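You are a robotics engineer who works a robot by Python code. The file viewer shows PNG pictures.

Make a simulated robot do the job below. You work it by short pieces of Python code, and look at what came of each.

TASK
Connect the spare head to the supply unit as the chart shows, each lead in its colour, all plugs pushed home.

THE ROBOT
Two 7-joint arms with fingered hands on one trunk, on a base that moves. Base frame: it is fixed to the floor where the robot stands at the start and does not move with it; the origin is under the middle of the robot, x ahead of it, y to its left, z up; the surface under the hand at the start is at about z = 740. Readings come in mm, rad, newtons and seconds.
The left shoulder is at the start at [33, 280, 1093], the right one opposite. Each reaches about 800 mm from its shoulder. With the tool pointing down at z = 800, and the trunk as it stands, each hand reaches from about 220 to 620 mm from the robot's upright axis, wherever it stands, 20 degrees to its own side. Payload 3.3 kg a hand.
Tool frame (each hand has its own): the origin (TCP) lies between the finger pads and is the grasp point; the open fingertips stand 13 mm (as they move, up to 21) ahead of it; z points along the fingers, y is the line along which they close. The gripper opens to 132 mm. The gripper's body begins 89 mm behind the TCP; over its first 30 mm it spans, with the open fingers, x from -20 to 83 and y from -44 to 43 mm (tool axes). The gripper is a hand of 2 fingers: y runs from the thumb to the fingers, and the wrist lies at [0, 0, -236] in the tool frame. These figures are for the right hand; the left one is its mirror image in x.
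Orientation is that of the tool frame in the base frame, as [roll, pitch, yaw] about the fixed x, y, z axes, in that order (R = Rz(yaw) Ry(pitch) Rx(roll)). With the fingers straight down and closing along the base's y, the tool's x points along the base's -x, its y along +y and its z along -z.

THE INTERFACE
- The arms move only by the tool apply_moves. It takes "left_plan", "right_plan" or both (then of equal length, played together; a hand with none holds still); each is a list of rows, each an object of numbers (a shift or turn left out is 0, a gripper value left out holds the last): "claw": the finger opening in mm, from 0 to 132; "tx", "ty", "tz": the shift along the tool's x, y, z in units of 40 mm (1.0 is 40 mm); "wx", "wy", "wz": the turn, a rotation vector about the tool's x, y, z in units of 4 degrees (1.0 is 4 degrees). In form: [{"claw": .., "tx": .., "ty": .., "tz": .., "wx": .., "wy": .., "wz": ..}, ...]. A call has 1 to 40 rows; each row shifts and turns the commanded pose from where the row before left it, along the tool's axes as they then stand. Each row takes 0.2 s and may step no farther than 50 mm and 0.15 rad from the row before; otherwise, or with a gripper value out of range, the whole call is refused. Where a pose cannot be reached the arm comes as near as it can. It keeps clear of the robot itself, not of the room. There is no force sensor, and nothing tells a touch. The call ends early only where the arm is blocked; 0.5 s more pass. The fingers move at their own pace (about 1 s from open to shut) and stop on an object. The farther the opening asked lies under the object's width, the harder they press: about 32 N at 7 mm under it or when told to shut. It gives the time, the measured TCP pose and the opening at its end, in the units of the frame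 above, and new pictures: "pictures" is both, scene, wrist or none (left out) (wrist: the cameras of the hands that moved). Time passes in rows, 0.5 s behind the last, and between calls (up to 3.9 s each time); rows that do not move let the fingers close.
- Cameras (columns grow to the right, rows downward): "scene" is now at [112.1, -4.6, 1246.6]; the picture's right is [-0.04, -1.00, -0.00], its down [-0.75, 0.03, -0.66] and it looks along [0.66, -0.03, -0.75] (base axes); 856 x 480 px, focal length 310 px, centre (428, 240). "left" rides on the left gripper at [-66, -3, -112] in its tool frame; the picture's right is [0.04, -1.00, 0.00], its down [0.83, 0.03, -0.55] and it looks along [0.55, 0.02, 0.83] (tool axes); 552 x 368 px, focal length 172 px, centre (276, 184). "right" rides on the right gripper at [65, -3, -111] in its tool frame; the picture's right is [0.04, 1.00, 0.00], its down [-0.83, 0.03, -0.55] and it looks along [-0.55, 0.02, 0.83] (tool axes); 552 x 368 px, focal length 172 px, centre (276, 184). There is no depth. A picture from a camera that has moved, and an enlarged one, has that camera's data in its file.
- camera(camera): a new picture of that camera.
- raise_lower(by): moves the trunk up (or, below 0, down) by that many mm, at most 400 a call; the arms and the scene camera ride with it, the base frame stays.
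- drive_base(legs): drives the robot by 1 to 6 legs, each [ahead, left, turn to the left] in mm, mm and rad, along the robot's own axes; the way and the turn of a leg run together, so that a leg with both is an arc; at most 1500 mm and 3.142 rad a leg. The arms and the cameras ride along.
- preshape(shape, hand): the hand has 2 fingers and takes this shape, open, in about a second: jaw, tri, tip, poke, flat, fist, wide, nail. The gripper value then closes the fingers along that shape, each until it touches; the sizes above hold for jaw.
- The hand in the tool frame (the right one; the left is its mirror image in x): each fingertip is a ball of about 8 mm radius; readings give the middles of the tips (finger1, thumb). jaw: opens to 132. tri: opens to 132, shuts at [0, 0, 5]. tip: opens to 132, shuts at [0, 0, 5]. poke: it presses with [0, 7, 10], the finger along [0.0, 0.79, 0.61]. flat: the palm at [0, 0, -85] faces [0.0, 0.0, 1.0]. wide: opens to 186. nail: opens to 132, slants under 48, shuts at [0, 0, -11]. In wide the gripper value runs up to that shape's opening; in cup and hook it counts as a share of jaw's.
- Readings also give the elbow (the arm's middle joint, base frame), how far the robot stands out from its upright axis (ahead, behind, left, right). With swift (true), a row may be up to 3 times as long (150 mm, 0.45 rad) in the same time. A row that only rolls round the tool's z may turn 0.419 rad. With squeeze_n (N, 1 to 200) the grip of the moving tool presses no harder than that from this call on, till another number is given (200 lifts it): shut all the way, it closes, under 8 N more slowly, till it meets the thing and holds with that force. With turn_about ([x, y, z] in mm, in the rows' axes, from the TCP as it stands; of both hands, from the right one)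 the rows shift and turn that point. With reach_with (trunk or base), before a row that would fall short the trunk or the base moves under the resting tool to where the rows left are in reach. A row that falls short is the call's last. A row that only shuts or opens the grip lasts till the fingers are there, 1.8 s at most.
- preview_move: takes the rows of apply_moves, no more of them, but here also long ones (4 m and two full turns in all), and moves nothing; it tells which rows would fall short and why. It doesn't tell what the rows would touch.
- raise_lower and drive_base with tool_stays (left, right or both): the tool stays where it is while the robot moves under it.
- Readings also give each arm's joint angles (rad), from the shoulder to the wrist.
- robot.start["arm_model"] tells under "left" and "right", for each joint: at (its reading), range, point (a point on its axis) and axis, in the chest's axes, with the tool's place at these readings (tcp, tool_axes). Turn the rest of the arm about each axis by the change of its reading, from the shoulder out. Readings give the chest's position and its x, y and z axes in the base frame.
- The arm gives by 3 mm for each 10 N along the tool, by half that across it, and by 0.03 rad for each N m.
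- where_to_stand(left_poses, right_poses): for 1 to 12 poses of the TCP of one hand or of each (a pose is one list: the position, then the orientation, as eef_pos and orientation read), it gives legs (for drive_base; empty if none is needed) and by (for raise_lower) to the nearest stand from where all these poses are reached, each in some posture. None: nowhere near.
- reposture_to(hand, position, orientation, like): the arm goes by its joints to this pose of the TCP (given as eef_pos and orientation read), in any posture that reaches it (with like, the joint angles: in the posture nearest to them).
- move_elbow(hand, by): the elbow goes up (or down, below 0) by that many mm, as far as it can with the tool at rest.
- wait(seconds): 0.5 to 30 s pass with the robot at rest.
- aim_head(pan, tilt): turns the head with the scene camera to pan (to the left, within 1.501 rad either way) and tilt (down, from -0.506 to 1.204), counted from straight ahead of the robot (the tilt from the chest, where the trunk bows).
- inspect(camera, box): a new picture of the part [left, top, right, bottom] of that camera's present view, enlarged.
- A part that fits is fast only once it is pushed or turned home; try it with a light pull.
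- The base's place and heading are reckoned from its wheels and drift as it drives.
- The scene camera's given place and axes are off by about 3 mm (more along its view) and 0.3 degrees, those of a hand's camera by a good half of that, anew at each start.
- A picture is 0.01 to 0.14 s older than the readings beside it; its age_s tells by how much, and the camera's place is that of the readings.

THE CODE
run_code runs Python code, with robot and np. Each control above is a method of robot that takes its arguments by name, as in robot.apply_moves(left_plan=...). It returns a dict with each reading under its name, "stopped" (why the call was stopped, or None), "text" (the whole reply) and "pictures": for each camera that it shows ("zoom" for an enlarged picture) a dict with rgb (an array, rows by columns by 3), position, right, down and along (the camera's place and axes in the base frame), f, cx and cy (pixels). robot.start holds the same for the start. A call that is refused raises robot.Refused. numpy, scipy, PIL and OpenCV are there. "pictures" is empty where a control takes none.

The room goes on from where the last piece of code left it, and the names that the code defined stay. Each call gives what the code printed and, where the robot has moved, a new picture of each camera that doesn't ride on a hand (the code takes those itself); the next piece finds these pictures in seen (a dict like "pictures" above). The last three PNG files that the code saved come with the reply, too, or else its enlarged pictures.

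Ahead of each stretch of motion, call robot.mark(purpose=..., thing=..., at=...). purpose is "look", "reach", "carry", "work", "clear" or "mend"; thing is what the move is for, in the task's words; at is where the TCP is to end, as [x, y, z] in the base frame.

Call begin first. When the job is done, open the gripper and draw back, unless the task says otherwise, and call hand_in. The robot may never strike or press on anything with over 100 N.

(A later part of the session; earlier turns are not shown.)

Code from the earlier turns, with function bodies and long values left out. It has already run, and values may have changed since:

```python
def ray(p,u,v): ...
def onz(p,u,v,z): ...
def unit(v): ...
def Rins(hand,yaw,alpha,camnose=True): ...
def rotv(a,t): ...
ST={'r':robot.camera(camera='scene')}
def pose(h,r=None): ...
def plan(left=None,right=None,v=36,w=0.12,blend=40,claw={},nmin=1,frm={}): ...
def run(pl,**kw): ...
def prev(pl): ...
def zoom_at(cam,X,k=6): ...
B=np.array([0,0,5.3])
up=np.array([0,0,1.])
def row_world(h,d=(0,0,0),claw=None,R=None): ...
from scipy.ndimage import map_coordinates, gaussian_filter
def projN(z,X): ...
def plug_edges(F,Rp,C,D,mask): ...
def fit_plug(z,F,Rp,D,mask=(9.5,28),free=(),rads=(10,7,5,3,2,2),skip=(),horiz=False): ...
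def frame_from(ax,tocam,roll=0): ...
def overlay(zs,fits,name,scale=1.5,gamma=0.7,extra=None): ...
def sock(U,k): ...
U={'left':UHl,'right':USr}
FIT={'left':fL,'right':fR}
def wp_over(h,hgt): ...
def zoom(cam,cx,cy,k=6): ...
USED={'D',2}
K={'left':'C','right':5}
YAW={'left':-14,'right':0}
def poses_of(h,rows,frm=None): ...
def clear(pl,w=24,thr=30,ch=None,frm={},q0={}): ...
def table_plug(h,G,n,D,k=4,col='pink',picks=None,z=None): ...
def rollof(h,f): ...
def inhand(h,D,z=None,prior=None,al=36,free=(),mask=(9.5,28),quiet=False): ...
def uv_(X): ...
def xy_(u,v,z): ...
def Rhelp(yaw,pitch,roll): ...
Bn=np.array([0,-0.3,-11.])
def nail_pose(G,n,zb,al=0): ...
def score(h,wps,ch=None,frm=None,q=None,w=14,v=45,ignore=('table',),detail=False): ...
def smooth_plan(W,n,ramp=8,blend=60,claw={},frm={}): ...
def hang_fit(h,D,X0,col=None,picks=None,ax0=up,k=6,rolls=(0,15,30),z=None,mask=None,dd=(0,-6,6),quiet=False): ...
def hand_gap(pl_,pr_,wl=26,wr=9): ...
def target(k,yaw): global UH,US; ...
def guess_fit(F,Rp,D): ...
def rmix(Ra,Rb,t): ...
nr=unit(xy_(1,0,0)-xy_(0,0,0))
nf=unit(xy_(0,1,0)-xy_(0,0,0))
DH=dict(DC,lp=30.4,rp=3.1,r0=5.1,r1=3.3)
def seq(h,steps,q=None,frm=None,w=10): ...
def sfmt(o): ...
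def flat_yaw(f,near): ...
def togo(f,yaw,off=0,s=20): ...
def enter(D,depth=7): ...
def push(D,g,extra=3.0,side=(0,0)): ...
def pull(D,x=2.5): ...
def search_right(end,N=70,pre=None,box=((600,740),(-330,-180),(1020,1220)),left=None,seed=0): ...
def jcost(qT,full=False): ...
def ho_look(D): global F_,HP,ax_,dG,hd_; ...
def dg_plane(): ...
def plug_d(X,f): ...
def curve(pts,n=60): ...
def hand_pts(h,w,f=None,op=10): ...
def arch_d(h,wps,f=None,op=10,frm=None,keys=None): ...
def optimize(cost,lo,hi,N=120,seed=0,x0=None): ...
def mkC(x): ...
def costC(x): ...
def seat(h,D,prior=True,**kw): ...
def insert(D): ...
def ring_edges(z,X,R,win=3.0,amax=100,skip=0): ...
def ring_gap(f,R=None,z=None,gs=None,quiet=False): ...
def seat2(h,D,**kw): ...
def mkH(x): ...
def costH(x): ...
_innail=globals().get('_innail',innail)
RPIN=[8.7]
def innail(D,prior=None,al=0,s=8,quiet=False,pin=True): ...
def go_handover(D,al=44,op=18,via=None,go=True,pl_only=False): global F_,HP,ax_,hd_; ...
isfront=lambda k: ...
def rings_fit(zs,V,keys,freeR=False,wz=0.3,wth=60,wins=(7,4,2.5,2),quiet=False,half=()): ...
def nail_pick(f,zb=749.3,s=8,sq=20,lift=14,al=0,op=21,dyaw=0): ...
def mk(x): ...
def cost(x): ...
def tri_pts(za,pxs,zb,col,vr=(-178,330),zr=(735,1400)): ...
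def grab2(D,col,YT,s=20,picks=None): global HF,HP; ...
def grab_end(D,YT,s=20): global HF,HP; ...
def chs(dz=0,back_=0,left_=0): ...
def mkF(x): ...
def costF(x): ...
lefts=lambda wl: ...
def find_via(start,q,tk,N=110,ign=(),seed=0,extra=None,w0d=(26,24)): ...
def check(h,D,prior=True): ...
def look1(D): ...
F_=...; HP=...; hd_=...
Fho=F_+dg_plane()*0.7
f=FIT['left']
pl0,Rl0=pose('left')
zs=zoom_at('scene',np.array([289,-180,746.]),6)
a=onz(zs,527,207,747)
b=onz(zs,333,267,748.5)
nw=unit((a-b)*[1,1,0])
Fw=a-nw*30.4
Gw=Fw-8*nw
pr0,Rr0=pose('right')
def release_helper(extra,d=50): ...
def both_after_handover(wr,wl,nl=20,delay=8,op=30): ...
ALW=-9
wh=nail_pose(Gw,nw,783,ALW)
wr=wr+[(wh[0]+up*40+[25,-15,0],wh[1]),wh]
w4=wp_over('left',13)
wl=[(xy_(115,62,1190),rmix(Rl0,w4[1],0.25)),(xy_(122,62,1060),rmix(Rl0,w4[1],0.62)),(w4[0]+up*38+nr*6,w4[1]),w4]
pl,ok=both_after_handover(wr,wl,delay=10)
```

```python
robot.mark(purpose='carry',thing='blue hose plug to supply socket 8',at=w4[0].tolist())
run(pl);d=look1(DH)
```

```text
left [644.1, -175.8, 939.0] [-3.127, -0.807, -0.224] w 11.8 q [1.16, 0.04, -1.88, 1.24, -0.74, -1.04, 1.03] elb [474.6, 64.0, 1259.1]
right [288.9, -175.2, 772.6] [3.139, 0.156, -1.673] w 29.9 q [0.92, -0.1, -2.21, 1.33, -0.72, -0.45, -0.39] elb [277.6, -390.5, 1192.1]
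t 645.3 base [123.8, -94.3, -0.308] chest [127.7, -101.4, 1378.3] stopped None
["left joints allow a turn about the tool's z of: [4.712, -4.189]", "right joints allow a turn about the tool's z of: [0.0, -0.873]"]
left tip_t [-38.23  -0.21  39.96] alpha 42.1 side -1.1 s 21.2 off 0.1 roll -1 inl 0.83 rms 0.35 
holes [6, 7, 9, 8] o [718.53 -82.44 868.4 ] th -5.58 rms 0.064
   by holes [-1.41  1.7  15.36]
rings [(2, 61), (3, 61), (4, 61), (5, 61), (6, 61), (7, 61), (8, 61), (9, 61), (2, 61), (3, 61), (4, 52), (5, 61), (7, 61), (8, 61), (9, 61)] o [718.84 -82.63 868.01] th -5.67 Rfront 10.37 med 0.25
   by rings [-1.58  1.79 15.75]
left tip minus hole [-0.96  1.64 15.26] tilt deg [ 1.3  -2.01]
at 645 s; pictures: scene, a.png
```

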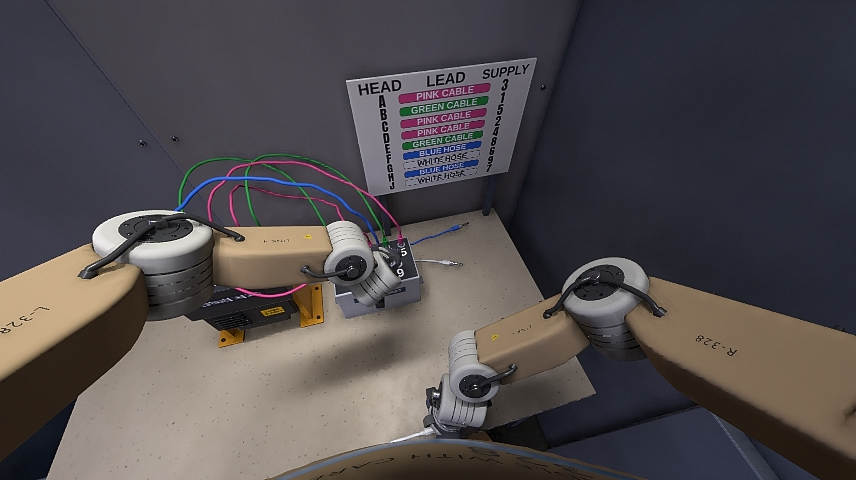

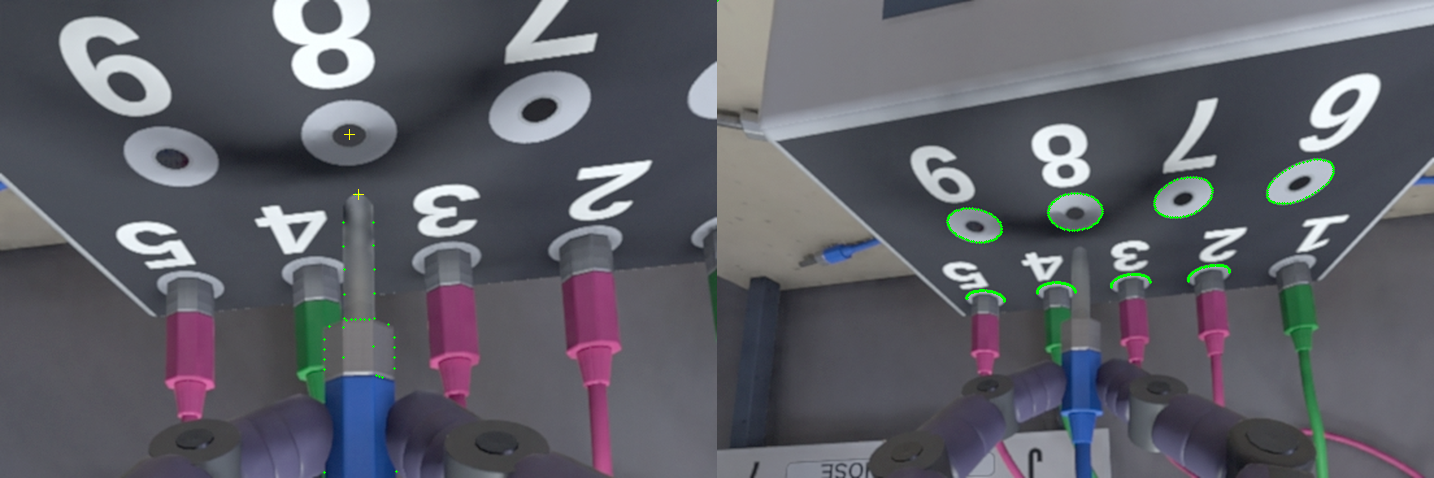

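```python
def insertH(D=DH):
    ims=[];fs=[]
    def snap(): ims.append(FIT['left']['zr']);fs.append(None)
    g,d=enter(D,22);snap();ok=False
    if 3<g<15 and np.abs(np.degrees(FIT['left']['ax'][:2])).max()<5:
        g,d=push(D,g,extra=3.5);snap();g1=g
        if g<0.6:
            g,d=pull(D,3.8);snap();ok=g<0.55 and g-g1<0.3 and ST['zc']-pose('left')[0][2]>1.3
    overlay(ims,fs,'a.png',scale=1.0);print('HOME' if ok else 'NOT YET');return ok
ok=insertH()
```

```text
left [645.6, -175.5, 904.9] [3.114, -0.835, -0.189] w 11.8 q [1.12, 0.0, -2.02, 1.13, -0.53, -0.99, 0.99] elb [462.0, 60.9, 1241.1]
right [288.5, -175.0, 772.7] [3.139, 0.156, -1.673] w 29.9 q [0.92, -0.1, -2.21, 1.33, -0.72, -0.45, -0.39] elb [279.6, -387.2, 1190.7]
t 647.6 base [123.8, -94.3, -0.308] chest [126.3, -99.5, 1378.9] stopped None
["left joints allow a turn about the tool's z of: [4.538, -3.84]"]
left tip_t [-38.51  -0.51  38.77] alpha 41.3 side -1.4 s 20.6 off -0.3 roll -2 inl 0.70 rms 0.32 
  ring: gap 11.75 R 10.33 side 0.00 n 61 rms 0.23
  gap 11.75 tilt [ 0.74 -0.54] ring minus model [0.99 0.44 0.48] tcp [ 645.6 -175.5  904.9]
left [645.5, -175.7, 893.2] [3.116, -0.841, -0.19] w 12.5 q [1.09, -0.02, -2.06, 1.06, -0.47, -0.97, 0.97] elb [456.8, 55.9, 1232.2]
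right [288.4, -175.0, 772.8] [3.139, 0.156, -1.673] w 29.9 q [0.92, -0.1, -2.21, 1.33, -0.72, -0.45, -0.4] elb [278.5, -391.5, 1194.5]
t 649.2 base [123.8, -94.3, -0.308] chest [124.5, -99.6, 1380.2] stopped None
["left joints allow a turn about the tool's z of: [4.538, -3.665]"]
left tip_t [-38.9   -0.65  37.75] alpha 39.5 side -1.5 s 20.3 off 0.3 roll -2 inl 0.70 rms 0.38 
  ring: gap -0.17 R 10.31 side -0.02 n 61 rms 0.21
  gap -0.17 tilt [ 2.19 -0.99] ring minus model [1.2  0.28 1.08] tcp [ 645.5 -175.7  893.2]
  preload 6.8
left [644.7, -176.1, 895.3] [3.118, -0.83, -0.194] w 11.6 q [1.1, -0.01, -2.04, 1.09, -0.5, -0.98, 0.97] elb [460.8, 57.8, 1239.0]
right [288.8, -175.0, 772.8] [3.135, 0.157, -1.672] w 29.9 q [0.92, -0.1, -2.21, 1.34, -0.72, -0.45, -0.39] elb [278.8, -392.9, 1193.0]
t 650.1 base [123.8, -94.3, -0.308] chest [127.6, -100.8, 1378.1] stopped None
["left joints allow a turn about the tool's z of: [4.538, -3.84]"]
left tip_t [-38.15  -0.12  39.5 ] alpha 44.1 side -0.7 s 20.8 off -2.0 roll -1 inl 0.66 rms 0.38 
  ring: gap 0.64 R 10.24 side 0.05 n 61 rms 0.22
  gap 0.64 tilt [-1.61  0.56] ring minus model [-0.56 -0.1   1.76] tcp [ 644.7 -176.1  895.3]
  pull 1.7
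NOT YET
at 650 s; pictures: scene, a.png
```

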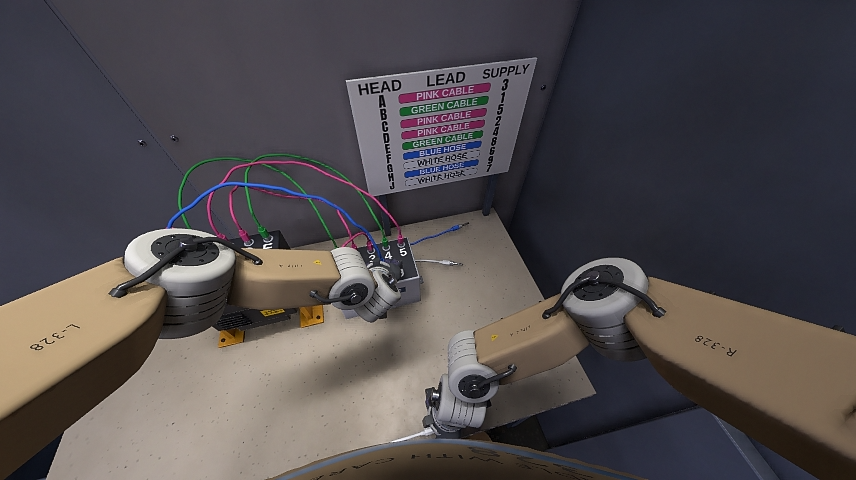

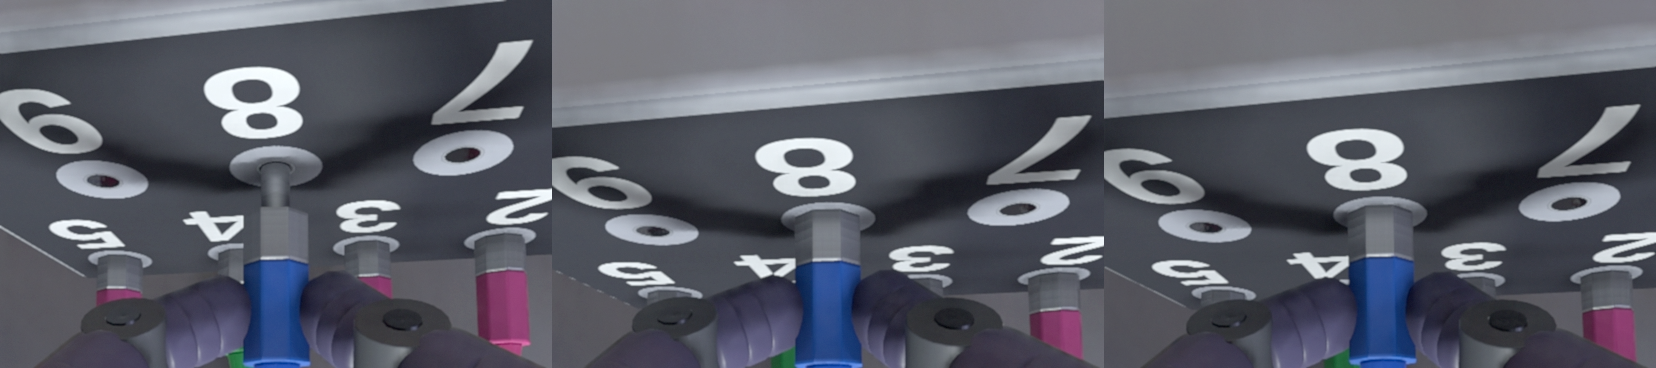

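```python
f=FIT['left'];z=zoom_at('left',f['F']+f['ax']*14,6);DS=dict(DH,lp=0.3,rp=3.1)
g_=fit_plug(z,f['F'],f['R'],DS,mask=(9.5,28));g_['z']=z;print(np.degrees(g_['ax'][:2]),g_['inl'],g_['F']-f['F']);g,rf,Xr=ring_gap(g_,gs=np.arange(-1.5,3,0.2))
overlay([z,z],[g_,None],'a.png',scale=1.6)
```

```text
[0.43 0.26] 0.59375 [ 0.37 -0.24 -0.51]
  ring: gap 0.24 R 10.26 side -0.09 n 61 rms 0.25
at 650 s; pictures: a.png
```

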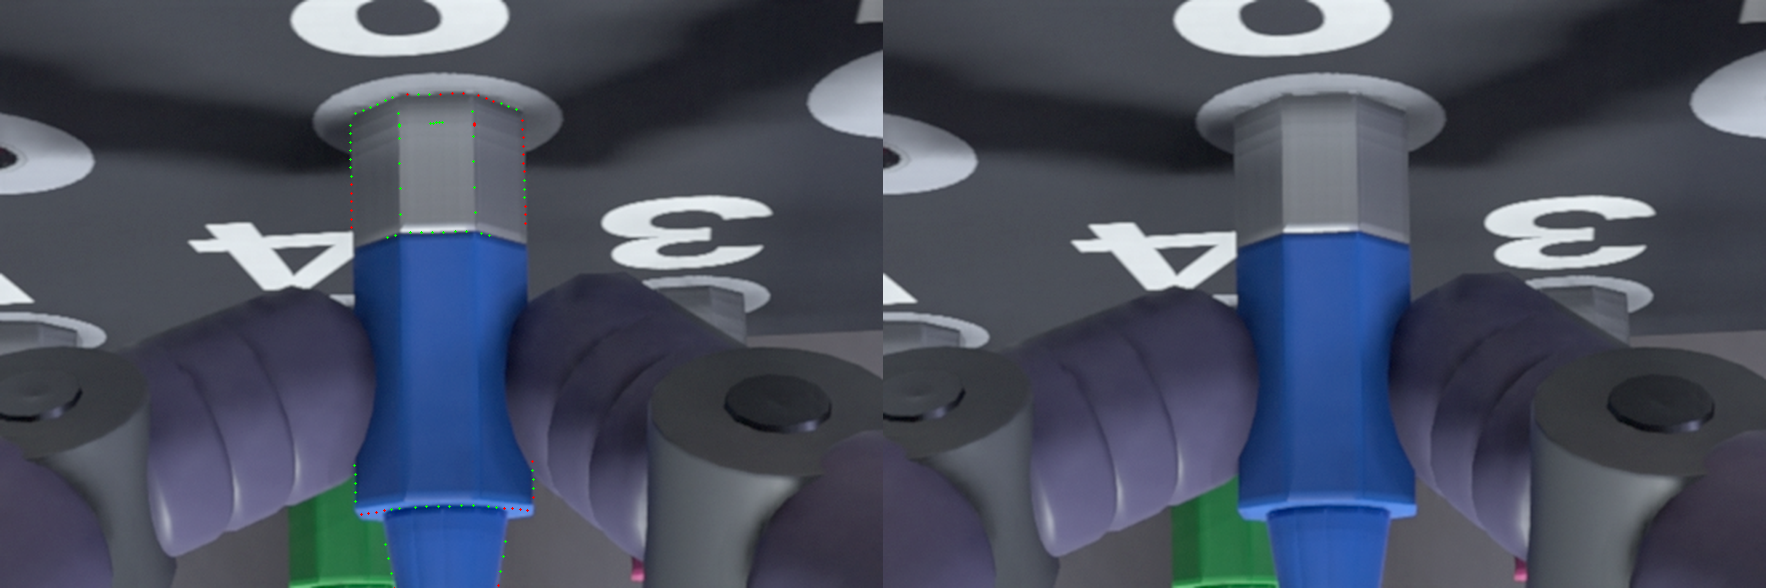

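```python
def seat2(h,D,**kw):
    f=inhand(h,D,prior=FIT[h],quiet=True,**kw);z=f['z']
    if D['lp']>15:
        z=zoom_at(h,f['F']+f['ax']*11,4.4);g_=fit_plug(z,f['F'],f['R'],D,mask=(9.5,28),skip=('pin','tip'),rads=(6,4,3,2,2));p,R=pose(h)
        f.update(g_);f['z']=z;f['Ft']=R.T@(f['F']-p);f['Rt']=R.T@f['R'];f['tipt']=R.T@(f['tip']-p);f['axt']=R.T@f['ax'];z=zoom_at(h,f['F']+f['ax']*2,4.4)
    FIT[h]=f;g,f['ring'],Xr=ring_gap(f,z=z);f['zr']=z;d=f['F']-sock(U[h],K[h])
    print('  gap %.2f s %.1f'%(g,(B-f['Ft'])@f['axt']),'tilt',np.degrees(f['ax'][:2]),'ring minus model',Xr-sock(U[h],K[h]),'tcp',pose(h)[0]);return g,d
USED.add(8)
p,R=pose('left');Wstand=(xy_(-35,228,870),Rins('left',-47,48))
wl=[(p+nf*22+up*14,R),(xy_(100,140,925),R),(xy_(60,195,905),rmix(R,Wstand[1],0.55)),Wstand]
pl=plan(left=wl,v=32,blend=36);pl['left_plan']=[{'claw':19}]+pl['left_plan'];pl['left_plan'][5]['claw']=30
clear(pl,w=18);r=prev(pl);print(arch_d('left',wl,None,25))
if 'short' not in r['text']:
    robot.mark(purpose='clear',thing='blue hose plug in supply socket 8',at=Wstand[0].tolist());run(pl)
    fw=table_plug('right',Fw-19*nw,nw,DH,col='white')
    zs=zoom_at('scene',xy_(-80,40,1020),2.2);overlay([fw['z'],zs],[fw,None],'a.png',scale=1.1)
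```

```text
left margin 0.00 {'supply': (12.7, 0, 0), 'plug8': (-0.0, 0, 0)} end q [1.08, 0.59, -2.57, 1.86, 0.66, -0.8, -0.2] elb [ 474.  241. 1239.]
{'left_plan': 11} every row is in reach
left fingertips at the last pose, as now bent (base frame): [[489.0, -35.0, 868.0], [506.0, -18.0, 869.0]]
51.82602133246441
left [496.9, -24.4, 870.7] [3.141, -0.736, -0.814] w 30.9 q [1.05, 0.62, -2.53, 1.86, 0.67, -0.8, -0.24] elb [466.6, 248.1, 1236.1]
right [289.0, -174.7, 772.7] [3.137, 0.156, -1.675] w 29.9 q [0.92, -0.09, -2.21, 1.33, -0.72, -0.45, -0.39] elb [279.0, -391.4, 1189.9]
t 653.5 base [123.8, -94.3, -0.308] chest [127.9, -99.3, 1378.9] stopped None
["left joints allow a turn about the tool's z of: [2.793, -3.665]"]
right G [ 291.73 -168.94  747.71] n [-0.1  -0.99  0.  ] roll 1.2 inl 0.84 G-ball [  2.67   4.94 -19.75]
at 654 s; pictures: scene, a.png
```

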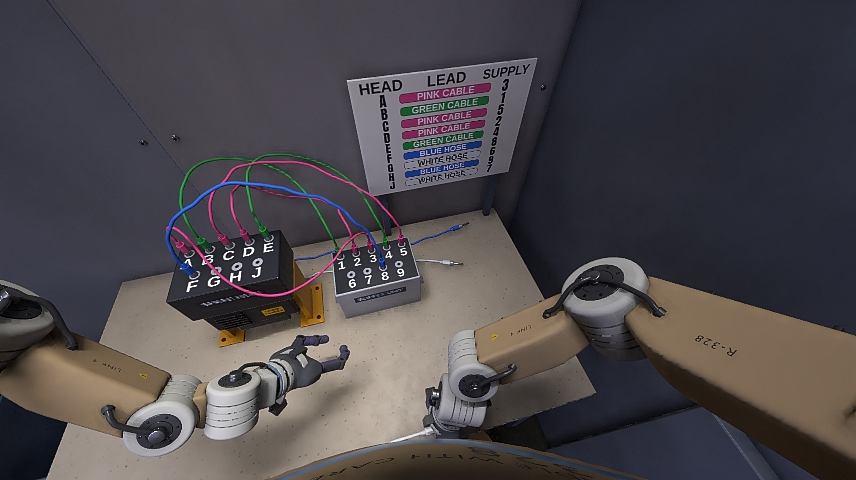

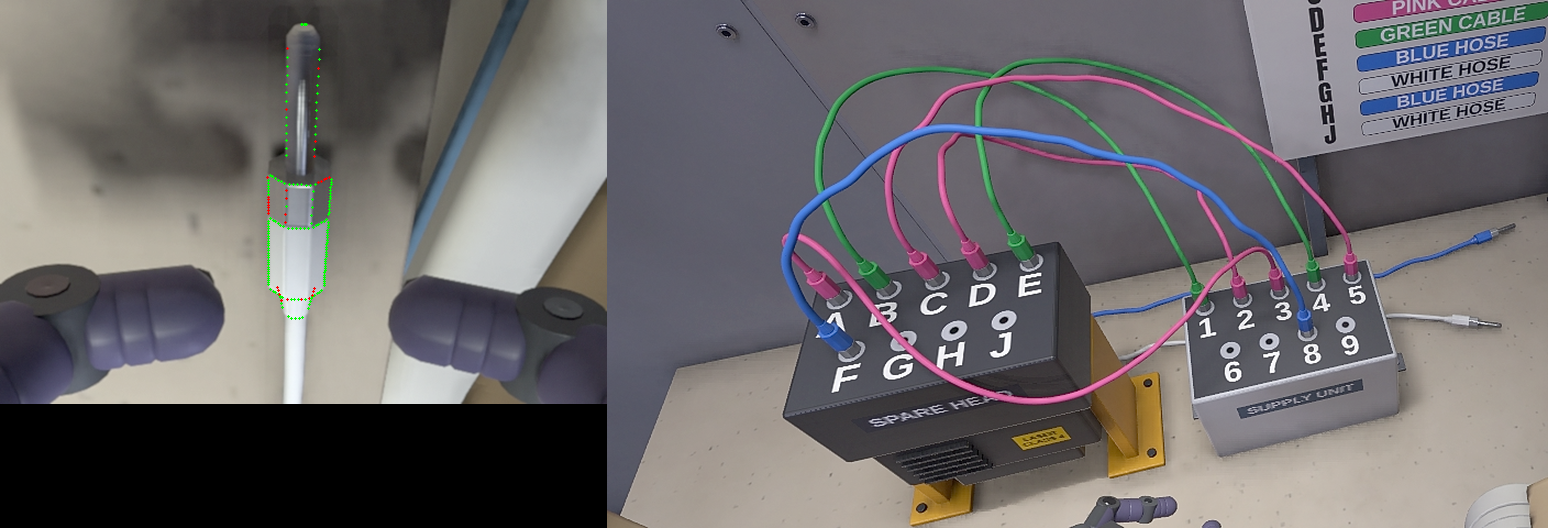

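```python
G=fw['F']+8*fw['ax'];r=prev(plan(right=[nail_pose(G,fw['n'],760,ALW),nail_pose(G,fw['n'],749.5,ALW)],v=9,w=0.06,blend=4))
if 'short' not in r['text']:
    robot.mark(purpose='reach',thing='plug of the front white hose',at=nail_pose(G,fw['n'],749.5,ALW)[0].tolist())
    nail_pick(fw,zb=749.5,al=ALW,op=24)
    RPIN[0]=0;HP=innail(DH,al=ALW);overlay([HP['z'],zoom('right',276,184,1.6)],[HP,None],'a.png',scale=1.3)
```

```text
{'right_plan': 6} every row is in reach
right fingertips at the last pose, as now bent (base frame): [[266.0, -179.0, 750.0], [313.0, -184.0, 751.0]]
left [497.1, -24.2, 870.6] [3.141, -0.736, -0.814] w 30.9 q [1.05, 0.62, -2.53, 1.86, 0.67, -0.8, -0.24] elb [466.6, 248.1, 1236.1]
right [290.4, -177.8, 753.2] [3.139, 0.156, -1.675] w 9.1 q [0.85, -0.08, -2.17, 1.23, -0.69, -0.44, -0.51] elb [266.4, -390.1, 1175.4]
t 657.1 base [123.8, -94.3, -0.308] chest [127.8, -99.2, 1378.5] stopped None
["right joints allow a turn about the tool's z of: [1.571, -1.047]"]
helper F_t [ 4.34  0.07 -4.9 ] alpha -7.9 side 1.0 s 3.5 off 6.6 roll 4 inl 0.74 depth fix None
at 657 s; pictures: scene, a.png
```

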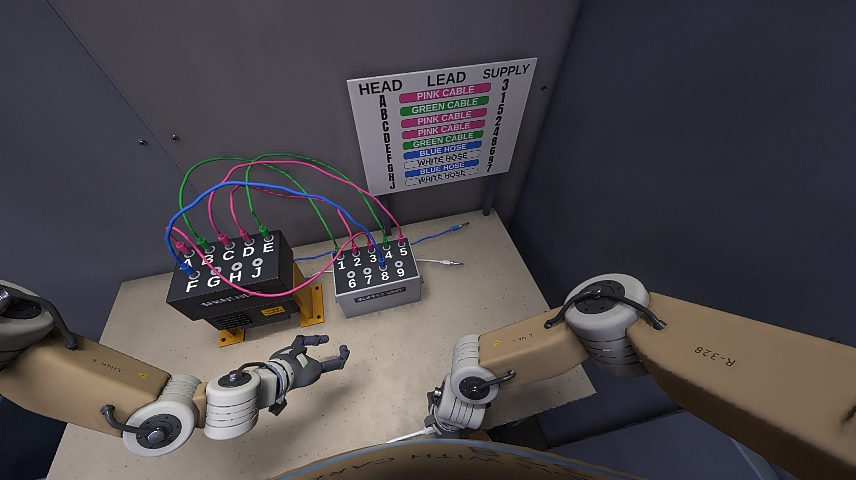

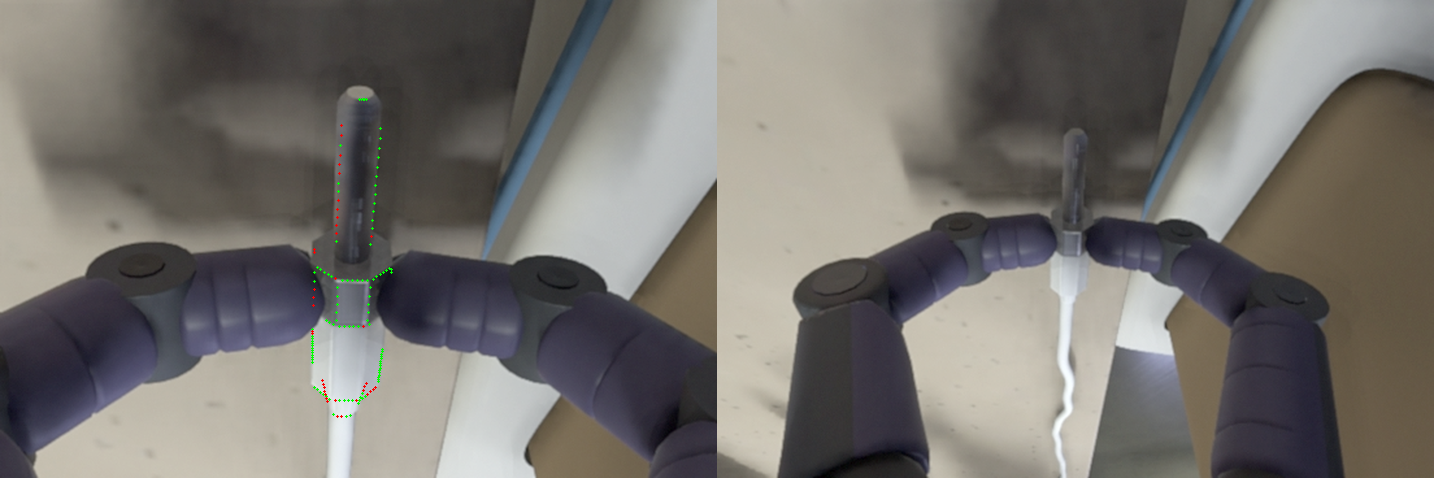

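```python
def innail(D,prior=None,al=0,s=8,quiet=False,pin=True):
    f=_innail(D,prior=prior,al=al,s=s,quiet=True)
    if pin and RPIN[0]:
        p,R=pose('right');c=R.T@(f['z']['position']-p);d=unit(f['Ft']-c);ts=np.arange(-11,11,0.1);Q=f['Ft']+ts[:,None]*d;b=np.mean(ST['r']['right_fingertips'],0)
        e=Q-b;a=f['axt'];ss=-e@a;cv=np.array([np.sin(np.radians(f['al'])),0,-np.cos(np.radians(f['al']))]);of=-e@cv
        t=ts[np.argmin((ss-RPIN[0])**2/0.8**2+of**2/1.2**2+ts**2/6**2)];f['Ft']=f['Ft']+t*d;f['F']=p+R@f['Ft'];f['tipt']=f['tipt']+t*d;f['tip']=p+R@f['tipt'];f['s']=(Bn-f['Ft'])@a;f['off']=(Bn-f['Ft'])@cv;f['dz']=t
    if not quiet:print('helper F_t',f['Ft'],'alpha %.1f side %.1f s %.1f off %.1f roll %.0f inl %.2f'%(f['al'],f['side'],f['s'],f['off'],rollof('right',f),f['inl']),'depth fix',f.get('dz'))
    return f
RPIN[0]=8.1;HP=innail(DH,al=-11)
Whelp=(np.array([550,-250,1362.]),Rhelp(12,52,0));p0,R0=pose('right')
def mk(x): return [(xy_(*x[0:3]),rmix(R0,Whelp[1],x[3])),(xy_(*x[4:7]),rmix(R0,Whelp[1],x[7])),Whelp]
def cost(x):
    w=mk(x);s=score('right',w);P=np.array([p0]+[a[0] for a in w]);L=np.linalg.norm(np.diff(P,axis=0),axis=1).sum()
    return min(s[1],45)+150*min(s[0],0.25)-0.1*L,s
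xL=optimize(cost,[170,260,820,0.05,185,150,1020,0.3],[260,380,950,0.45,270,270,1220,0.9],N=70);wr=mk(xL)
pl=smooth_plan({'right':wr},32,ramp=8,blend=100);clear(pl,w=12,thr=45);r=prev(pl)
```

```text
helper F_t [  8.19  -0.38 -11.46] alpha -7.8 side 0.1 s 8.2 off 0.7 roll 6 inl 0.73 depth fix -8.00000000000001
[247.3, 332.3, 894.8, 0.4, 218.5, 188.4, 1196.0, 0.9] ((np.float64(0.2504216585157586), np.float64(68.53173845727679), 'rwall', array([ 2.31,  0.18, -1.62,  1.66, -1.22,  0.16, -0.47])),)
right margin 0.25 {'table': (0.5, 0, 8)} end q [2.31, 0.18, -1.62, 1.65, -1.22, 0.16, -0.47] elb [ 258. -458. 1574.]
{'right_plan': 32} every row is in reach
right fingertips at the last pose, as now bent (base frame): [[530.0, -255.0, 1364.0], [549.0, -251.0, 1380.0]]
at 657 s; pictures: scene, 1329_zoom.png
```

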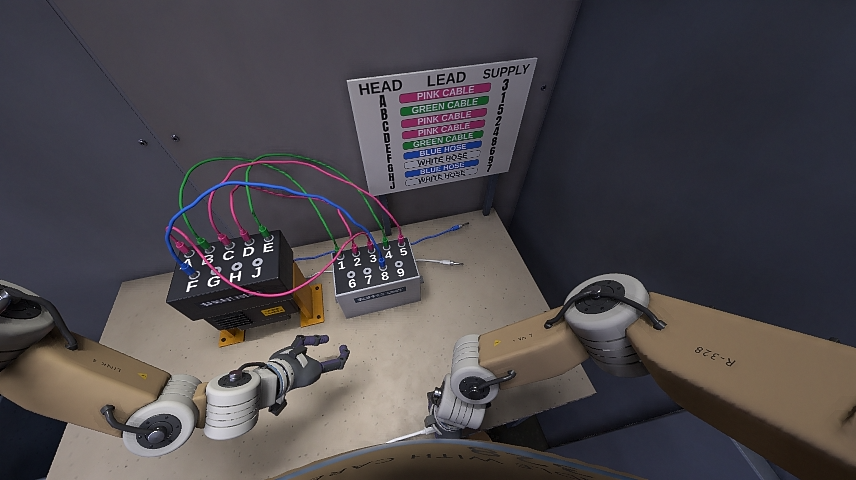

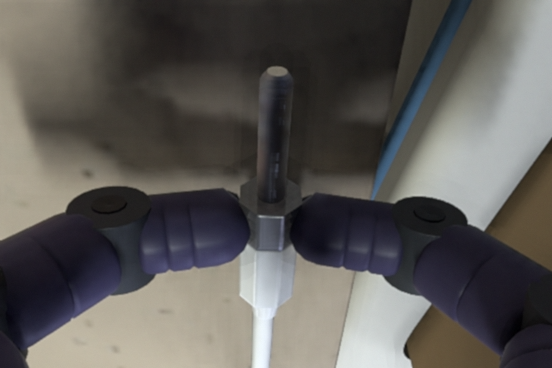

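```python
robot.mark(purpose='carry',thing='white hose, lifted so that its far plug hangs',at=Whelp[0].tolist())
run(pl);zl=zoom('left',235,110,2.4);zs=zoom_at('scene',np.array([490,-100,765.]),5)
overlay([zs,zl],[None,None],'a.png',scale=1.2)
```

```text
left [497.0, -24.3, 870.7] [3.141, -0.736, -0.814] w 30.9 q [1.05, 0.61, -2.53, 1.86, 0.67, -0.8, -0.24] elb [467.0, 245.2, 1234.6]
right [546.9, -253.1, 1362.0] [-2.477, 0.001, -1.362] w 7.9 q [2.34, 0.19, -1.65, 1.69, -1.18, 0.17, -0.44] elb [248.5, -460.9, 1580.8]
t 664.6 base [123.8, -94.3, -0.308] chest [126.7, -99.7, 1379.2] stopped None
["right joints allow a turn about the tool's z of: [3.491, -2.793]"]
at 665 s; pictures: scene, a.png
```

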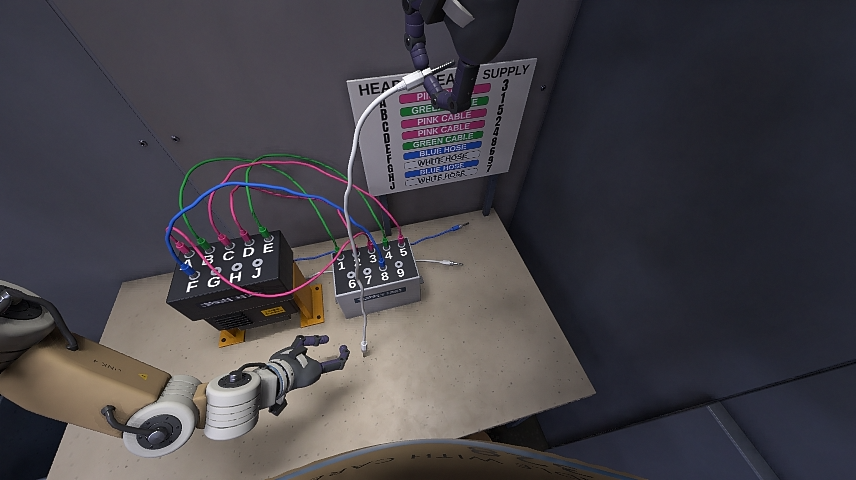

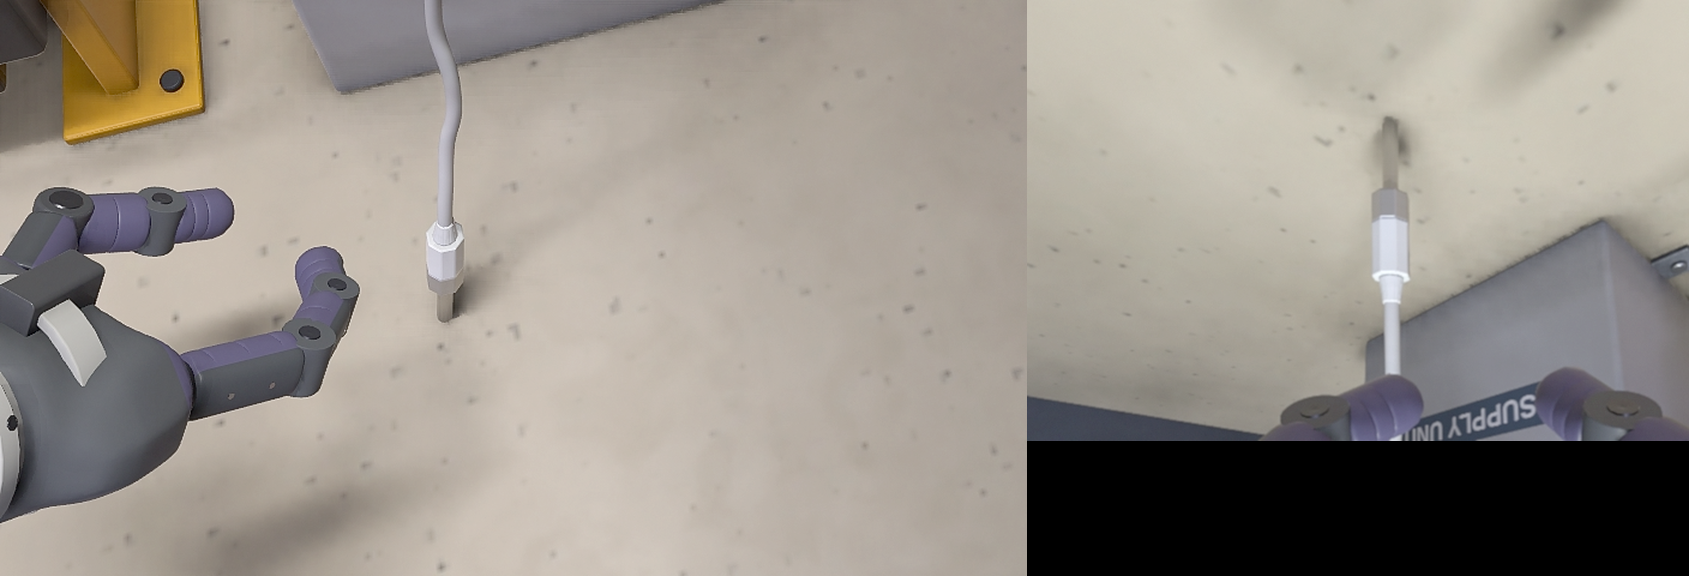

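```python
def stand_guess(zs,ptip,pend):
    T=onz(zs,*ptip,742);o,d=ray(zs,*pend);ts=np.arange(550,950,0.5);Q=o+ts[:,None]*unit(d);e=np.abs(np.linalg.norm(Q-T,axis=1)-71);E_=Q[np.argmin(np.where(Q[:,2]>760,e,99))];return T,unit(E_-T)
T,axp=stand_guess(zs,(444/1.2,317/1.2),(446/1.2,229/1.2));print(T,axp)
HF=hang_fit('left',DH,T+axp*52,'white',z=zoom_at('left',T+axp*38,5),ax0=axp,picks=None);print(HF['tip']-T);overlay([HF['z']],[HF],'b.png')
if HF['inl']>0.6 and np.linalg.norm(HF['tip']-T)<12:
    o=HF['z']['position'];dd=(HF['tip']-o)*((739.5-HF['tip'][2])/(HF['tip'][2]-o[2]));HF['F']=HF['F']+dd;print(dd)
    ok=grab2(DH,'white',flat_yaw(HF,-42));print(ok)
```

```text
[497.27 -68.99 742.  ] [ 0.1  -0.2   0.98]
hang tip [497.79 -73.11 735.98] tilt [ 10.89 -14.5 ] flat yaw mod 45: 3.8 inl 0.80 rms 0.37
[ 0.52 -4.11 -6.02]
[-1.73  2.87  3.52]
{'left_plan': 7} every row is in reach
left fingertips at the last pose, as now bent (base frame): [[488.0, -99.0, 787.0], [520.0, -65.0, 791.0]]
left [503.0, -80.2, 792.3] [-3.082, -0.474, -0.782] w 30.9 q [0.84, 0.39, -1.96, 1.46, -0.22, -0.8, 0.14] elb [445.3, 181.8, 1186.9]
right [546.8, -251.9, 1363.3] [-2.477, 0.001, -1.362] w 7.8 q [2.34, 0.19, -1.65, 1.69, -1.19, 0.17, -0.44] elb [247.8, -459.4, 1582.2]
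t 667.3 base [123.8, -94.3, -0.308] chest [126.3, -98.8, 1379.7] stopped None
["left joints allow a turn about the tool's z of: [3.665, -4.363]"]
hang tip [498.48 -71.43 737.19] tilt [ 11.68 -14.03] flat yaw mod 45: 42.7 inl 0.77 rms 0.35
  inl 0.77 to go: ahead 4.4 side -1.3 up -2.6
left [506.6, -82.5, 790.0] [-3.119, -0.456, -0.835] w 30.9 q [0.87, 0.4, -1.96, 1.43, -0.25, -0.69, 0.1] elb [449.2, 181.6, 1189.0]
right [547.0, -252.0, 1363.2] [-2.477, 0.001, -1.362] w 7.8 q [2.34, 0.19, -1.65, 1.69, -1.19, 0.17, -0.44] elb [247.8, -459.4, 1582.2]
t 669.4 base [123.8, -94.3, -0.308] chest [126.4, -98.8, 1379.7] stopped None
["left joints allow a turn about the tool's z of: [3.665, -4.712]"]
  inl 0.76 to go: ahead -0.7 side 0.6 up -0.2
left [506.4, -82.4, 790.0] [-3.119, -0.456, -0.835] w 3.0 q [0.87, 0.4, -1.97, 1.43, -0.25, -0.69, 0.1] elb [449.2, 181.6, 1189.0]
right [546.9, -251.9, 1363.2] [-2.477, 0.001, -1.36] w 7.8 q [2.34, 0.19, -1.65, 1.69, -1.19, 0.17, -0.44] elb [247.8, -459.4, 1582.2]
t 671.1 base [123.8, -94.3, -0.308] chest [126.4, -98.8, 1379.7] stopped None
["left joints allow a turn about the tool's z of: [3.665, -4.712]"]
left tip_t [-34.8    0.38  32.44] alpha 50.2 side -0.1 s 12.7 off -9.3 roll -3 inl 0.43 rms 0.39 
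[[-0.2, 5.1, 4.0], [0.3, -8.8, 4.3]]
helper F_t [  9.81  -0.83 -11.58] alpha -19.9 side -0.3 s 9.4 off 2.8 roll 1 inl 0.66 depth fix -1.6000000000000334
True
at 673 s; pictures: scene, b.png, a.png
```

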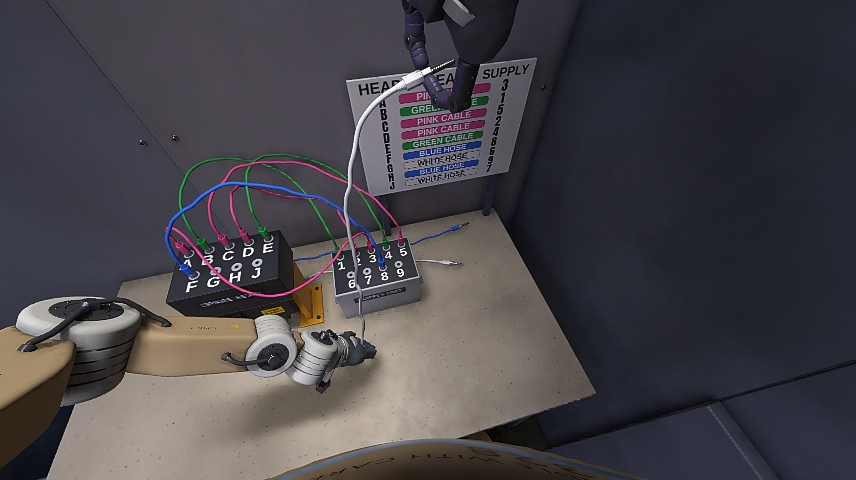

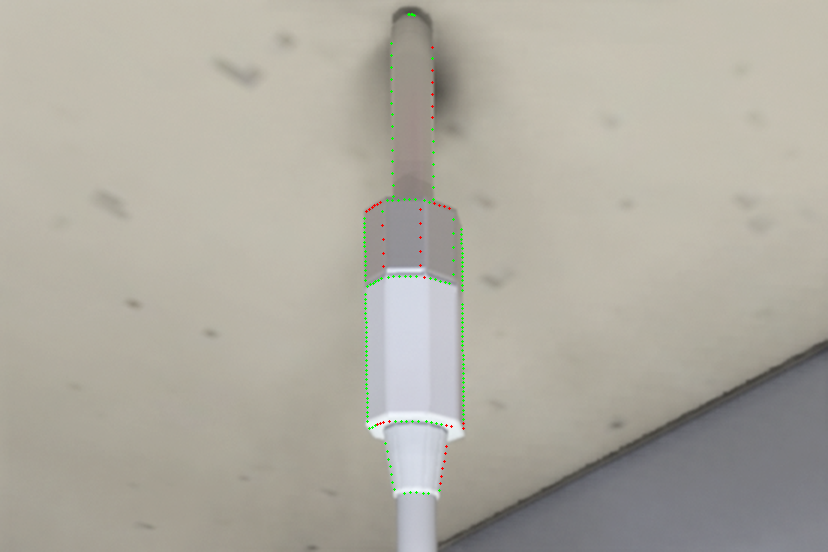

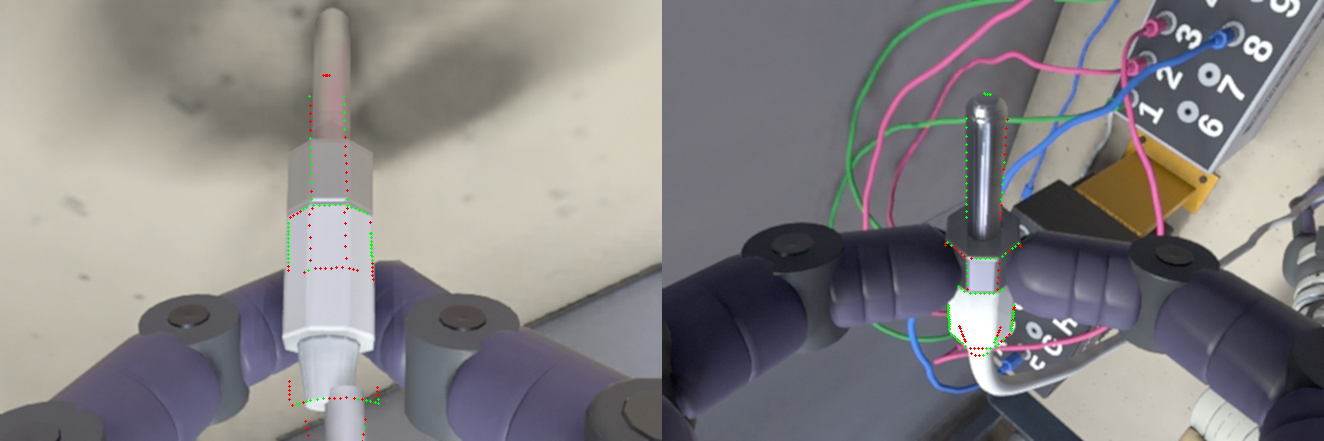

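```python
robot.mark(purpose='mend',thing='hanging plug of the white hose',at=pose('left')[0].tolist())
run({'left_plan':[{'claw':30},{},{}]})
z=zoom_at('left',HF['F']+HF['ax']*6,3.4);z2=zoom_at('left',HF['F']+HF['ax']*6,3.4);zr=zoom('right',276,185,4)
overlay([z,z2,zr],[None,HF,None],'a.png',scale=1.2,gamma=1.0)
```

```text
left [506.4, -82.4, 790.0] [-3.119, -0.456, -0.835] w 30.5 q [0.87, 0.4, -1.97, 1.43, -0.25, -0.69, 0.1] elb [449.2, 181.6, 1189.0]
right [546.9, -251.9, 1363.2] [-2.477, 0.001, -1.362] w 7.7 q [2.34, 0.19, -1.65, 1.69, -1.19, 0.17, -0.44] elb [247.8, -459.4, 1582.2]
t 674.2 base [123.8, -94.3, -0.308] chest [126.4, -98.8, 1379.7] stopped None
["left joints allow a turn about the tool's z of: [3.665, -4.712]"]
at 676 s; pictures: scene, a.png
```

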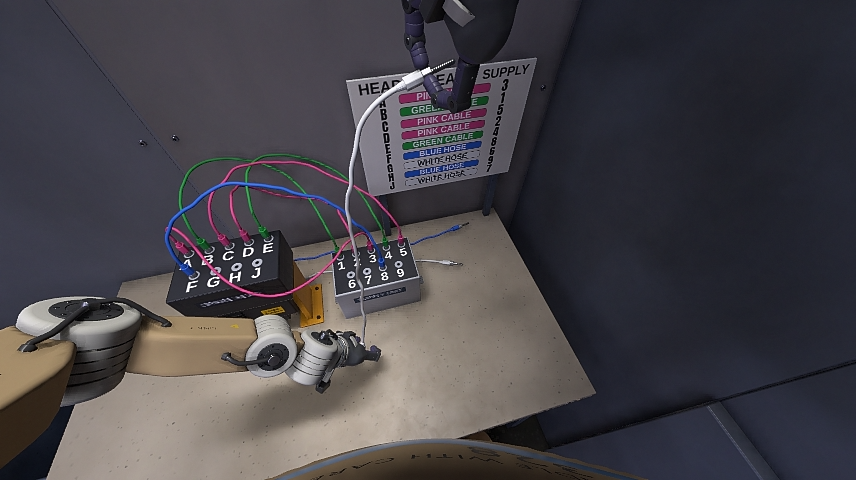

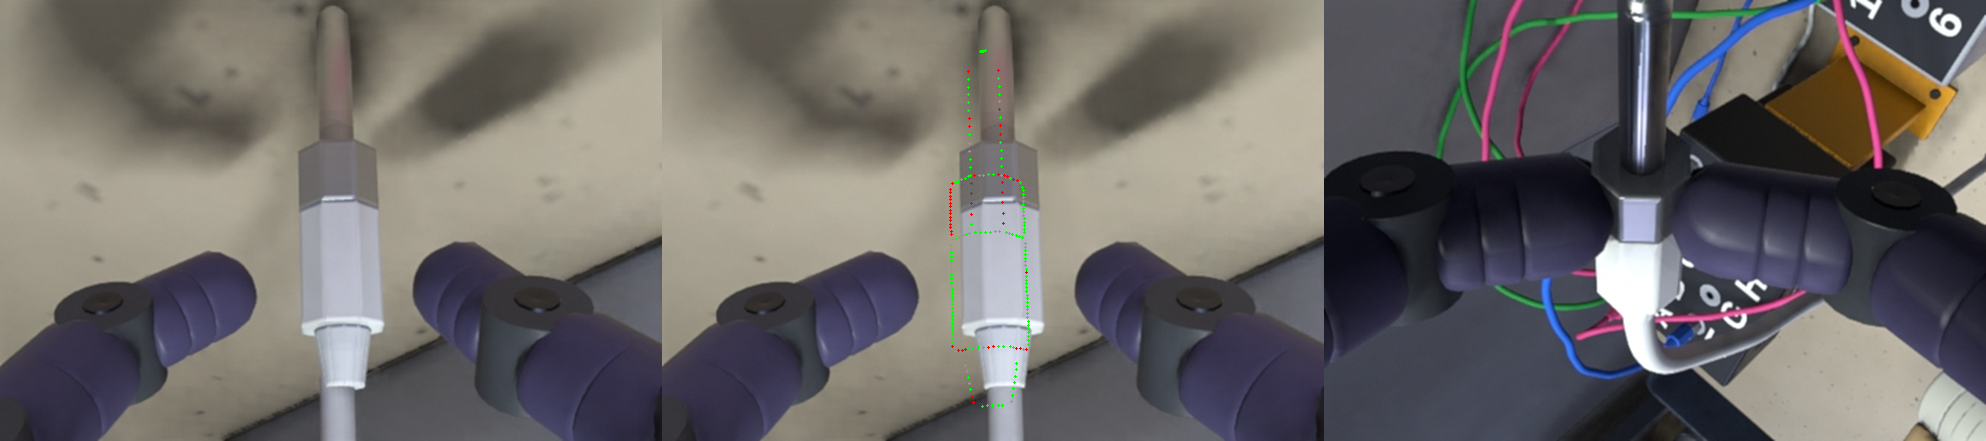

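```python
def fit_stand(z,T,ax,D,zt=740.0,rolls=(0,15,30),tilts=(0,-4,4)):
    out=[];vd=unit(T-z['position']);hd=unit(vd*[1,1,0]);sc=lambda f:f['inl']-0.3*f['rms']-0.03*abs(f['tip'][2]-zt)
    for dt in tilts:
        a=unit(ax+hd*np.radians(dt))
        for roll in rolls:
            f=fit_plug(z,T+a*D['lp'],frame_from(a,-vd,roll),D,mask=None,rads=(6,4,2.5,2,1.5));out.append(f)
    out.sort(key=lambda f:-sc(f));print([(round(f['inl'],2),round(f['tip'][2],1),np.degrees(f['ax'][:2]).round().tolist()) for f in out[:5]]);f=out[0];f['z']=z;return f
T=onz(z,332/1.2,9/1.2,740.5);o,d=ray(z,345/1.2,387/1.2);ts=np.arange(90,170,0.25);Q=o+ts[:,None]*unit(d);dist=np.linalg.norm(Q-T,axis=1);i0=np.argmin(dist);print(T,dist.min(),ts[i0])
for i in np.where(np.abs(dist-73)<0.15)[0]:print(ts[i],np.degrees(unit(Q[i]-T)[:2]))
zz=zoom_at('left',T+HF['ax']*36,3.2)
H1=fit_stand(zz,T,HF['ax'],DH);togo(H1,flat_yaw(H1,-48));overlay([zz],[H1],'a.png',scale=2.2,gamma=1.0)
```

```text
[490.16 -61.66 740.5 ] 70.89708232159245 126.75
108.75 [ 7.28 -9.41]
109.0 [ 7.41 -9.55]
109.25 [ 7.53 -9.68]
109.5 [ 7.66 -9.82]
109.75 [ 7.78 -9.96]
143.5 [ 24.05 -27.38]
143.75 [ 24.15 -27.48]
144.0 [ 24.25 -27.59]
144.25 [ 24.35 -27.7 ]
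144.5 [ 24.45 -27.8 ]
[(np.float64(0.72), np.float64(738.5), [15.0, -19.0]), (np.float64(0.75), np.float64(737.4), [13.0, -17.0]), (np.float64(0.75), np.float64(737.4), [13.0, -17.0]), (np.float64(0.75), np.float64(737.4), [13.0, -17.0]), (np.float64(0.75), np.float64(737.4), [13.0, -17.0])]
  inl 0.72 to go: ahead -7.3 side -1.1 up -0.9
at 676 s; pictures: a.png
```

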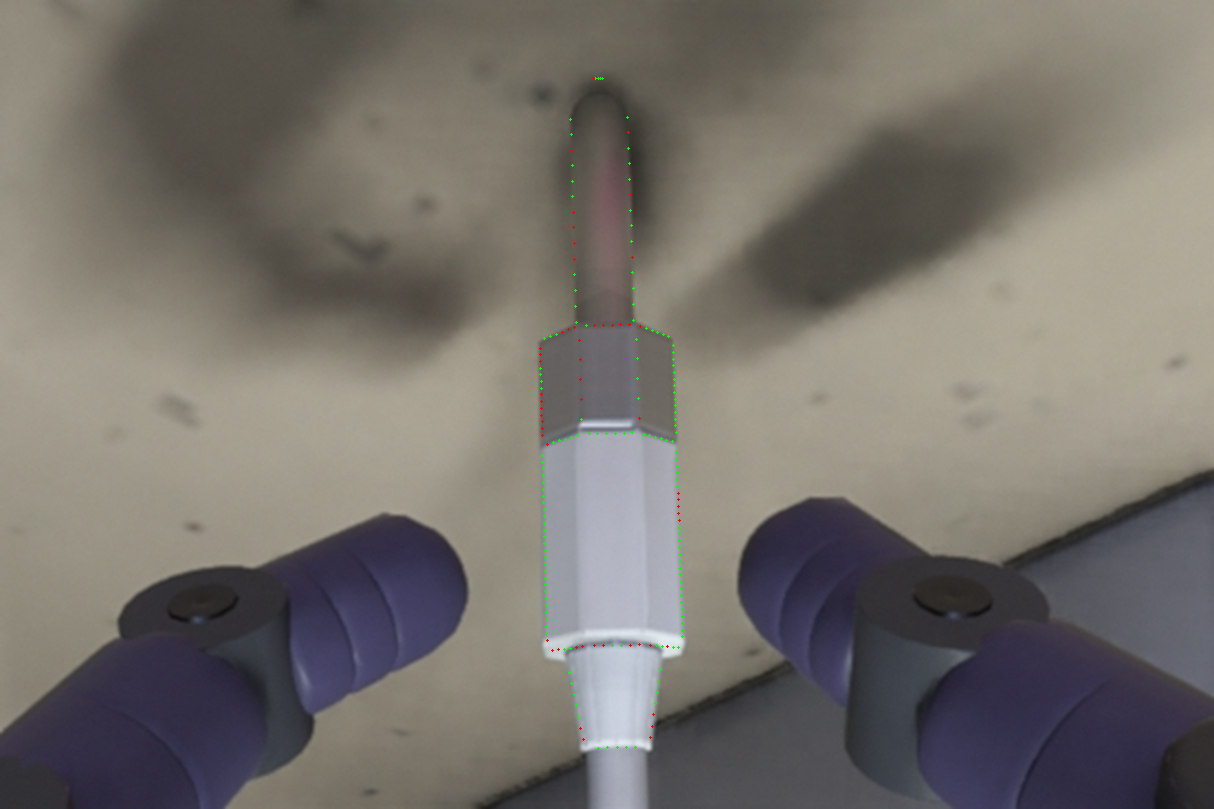

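```python
_plug_edges=globals().get('_plug_edges',plug_edges)
def plug_edges(F,Rp,C,D,mask):
    E=_plug_edges(F,Rp,C,D,mask)
    return [e for e in E if not(e[0]=='ring' and e[3] in('sb','sn'))] if D.get('white') else E
DW=dict(DH,white=True)
def widths(z,f,ss):
    img=gaussian_filter(z['rgb'].astype(float),(0.7,0.7,0));out=[]
    for s in ss:
        X=f['F']+f['ax']*s;vd=unit(X-z['position']);t=unit(np.cross(f['ax'],vd));o=np.arange(-10,10,0.05);P=projN(z,X+o[:,None]*t);pr=np.stack([map_coordinates(img[...,c],[P[:,1]-.5,P[:,0]-.5],order=1) for c in range(3)],1)
        g=np.linalg.norm(pr[4:]-pr[:-4],axis=1);oo=o[2:-2];l=(oo>-8.3)&(oo<-5.8);r=(oo>5.8)&(oo<8.3);out.append((round(oo[l][g[l].argmax()],2),round(oo[r][g[r].argmax()],2)))
    c=f['R'].T@(z['position']-f['F']);a=np.arctan2(c[1],c[0]);ang=np.pi/8+np.arange(8)*np.pi/4;w=np.ptp(f['D']['W']/2/np.cos(np.pi/8)*np.sin(ang-a));print('model width %.2f'%w,[round(b-a,2) for a,b in out],'mid',[round((a+b)/2,2) for a,b in out]);return w/np.median([b-a for a,b in out])
print(widths(zz,H1,(2,5,8,14,18,22,26,30)))
H2=fit_stand(zz,T,HF['ax'],DW);togo(H2,flat_yaw(H2,-48));print(widths(zz,H2,(2,5,8,14,18,22,26,30)));overlay([zz],[H2],'a.png',scale=2.2,gamma=1.0)
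```

```text
model width 14.12 [np.float64(14.35), np.float64(14.5), np.float64(14.55), np.float64(14.0), np.float64(13.95), np.float64(14.1), np.float64(14.1), np.float64(14.3)] mid [np.float64(-0.02), np.float64(0.0), np.float64(-0.07), np.float64(0.0), np.float64(0.12), np.float64(0.1), np.float64(0.0), np.float64(0.0)]
0.9944585130087721
[(np.float64(0.77), np.float64(737.4), [14.0, -17.0]), (np.float64(0.77), np.float64(737.4), [14.0, -17.0]), (np.float64(0.77), np.float64(737.4), [14.0, -17.0]), (np.float64(0.77), np.float64(737.4), [14.0, -17.0]), (np.float64(0.77), np.float64(737.4), [14.0, -17.0])]
  inl 0.77 to go: ahead -6.9 side -1.1 up -1.1
model width 14.12 [np.float64(14.7), np.float64(14.7), np.float64(14.85), np.float64(13.85), np.float64(14.05), np.float64(14.2), np.float64(14.1), np.float64(14.3)] mid [np.float64(0.0), np.float64(-0.05), np.float64(-0.02), np.float64(0.08), np.float64(0.07), np.float64(0.1), np.float64(0.0), np.float64(0.0)]
0.9906397253866565
at 676 s; pictures: a.png
```

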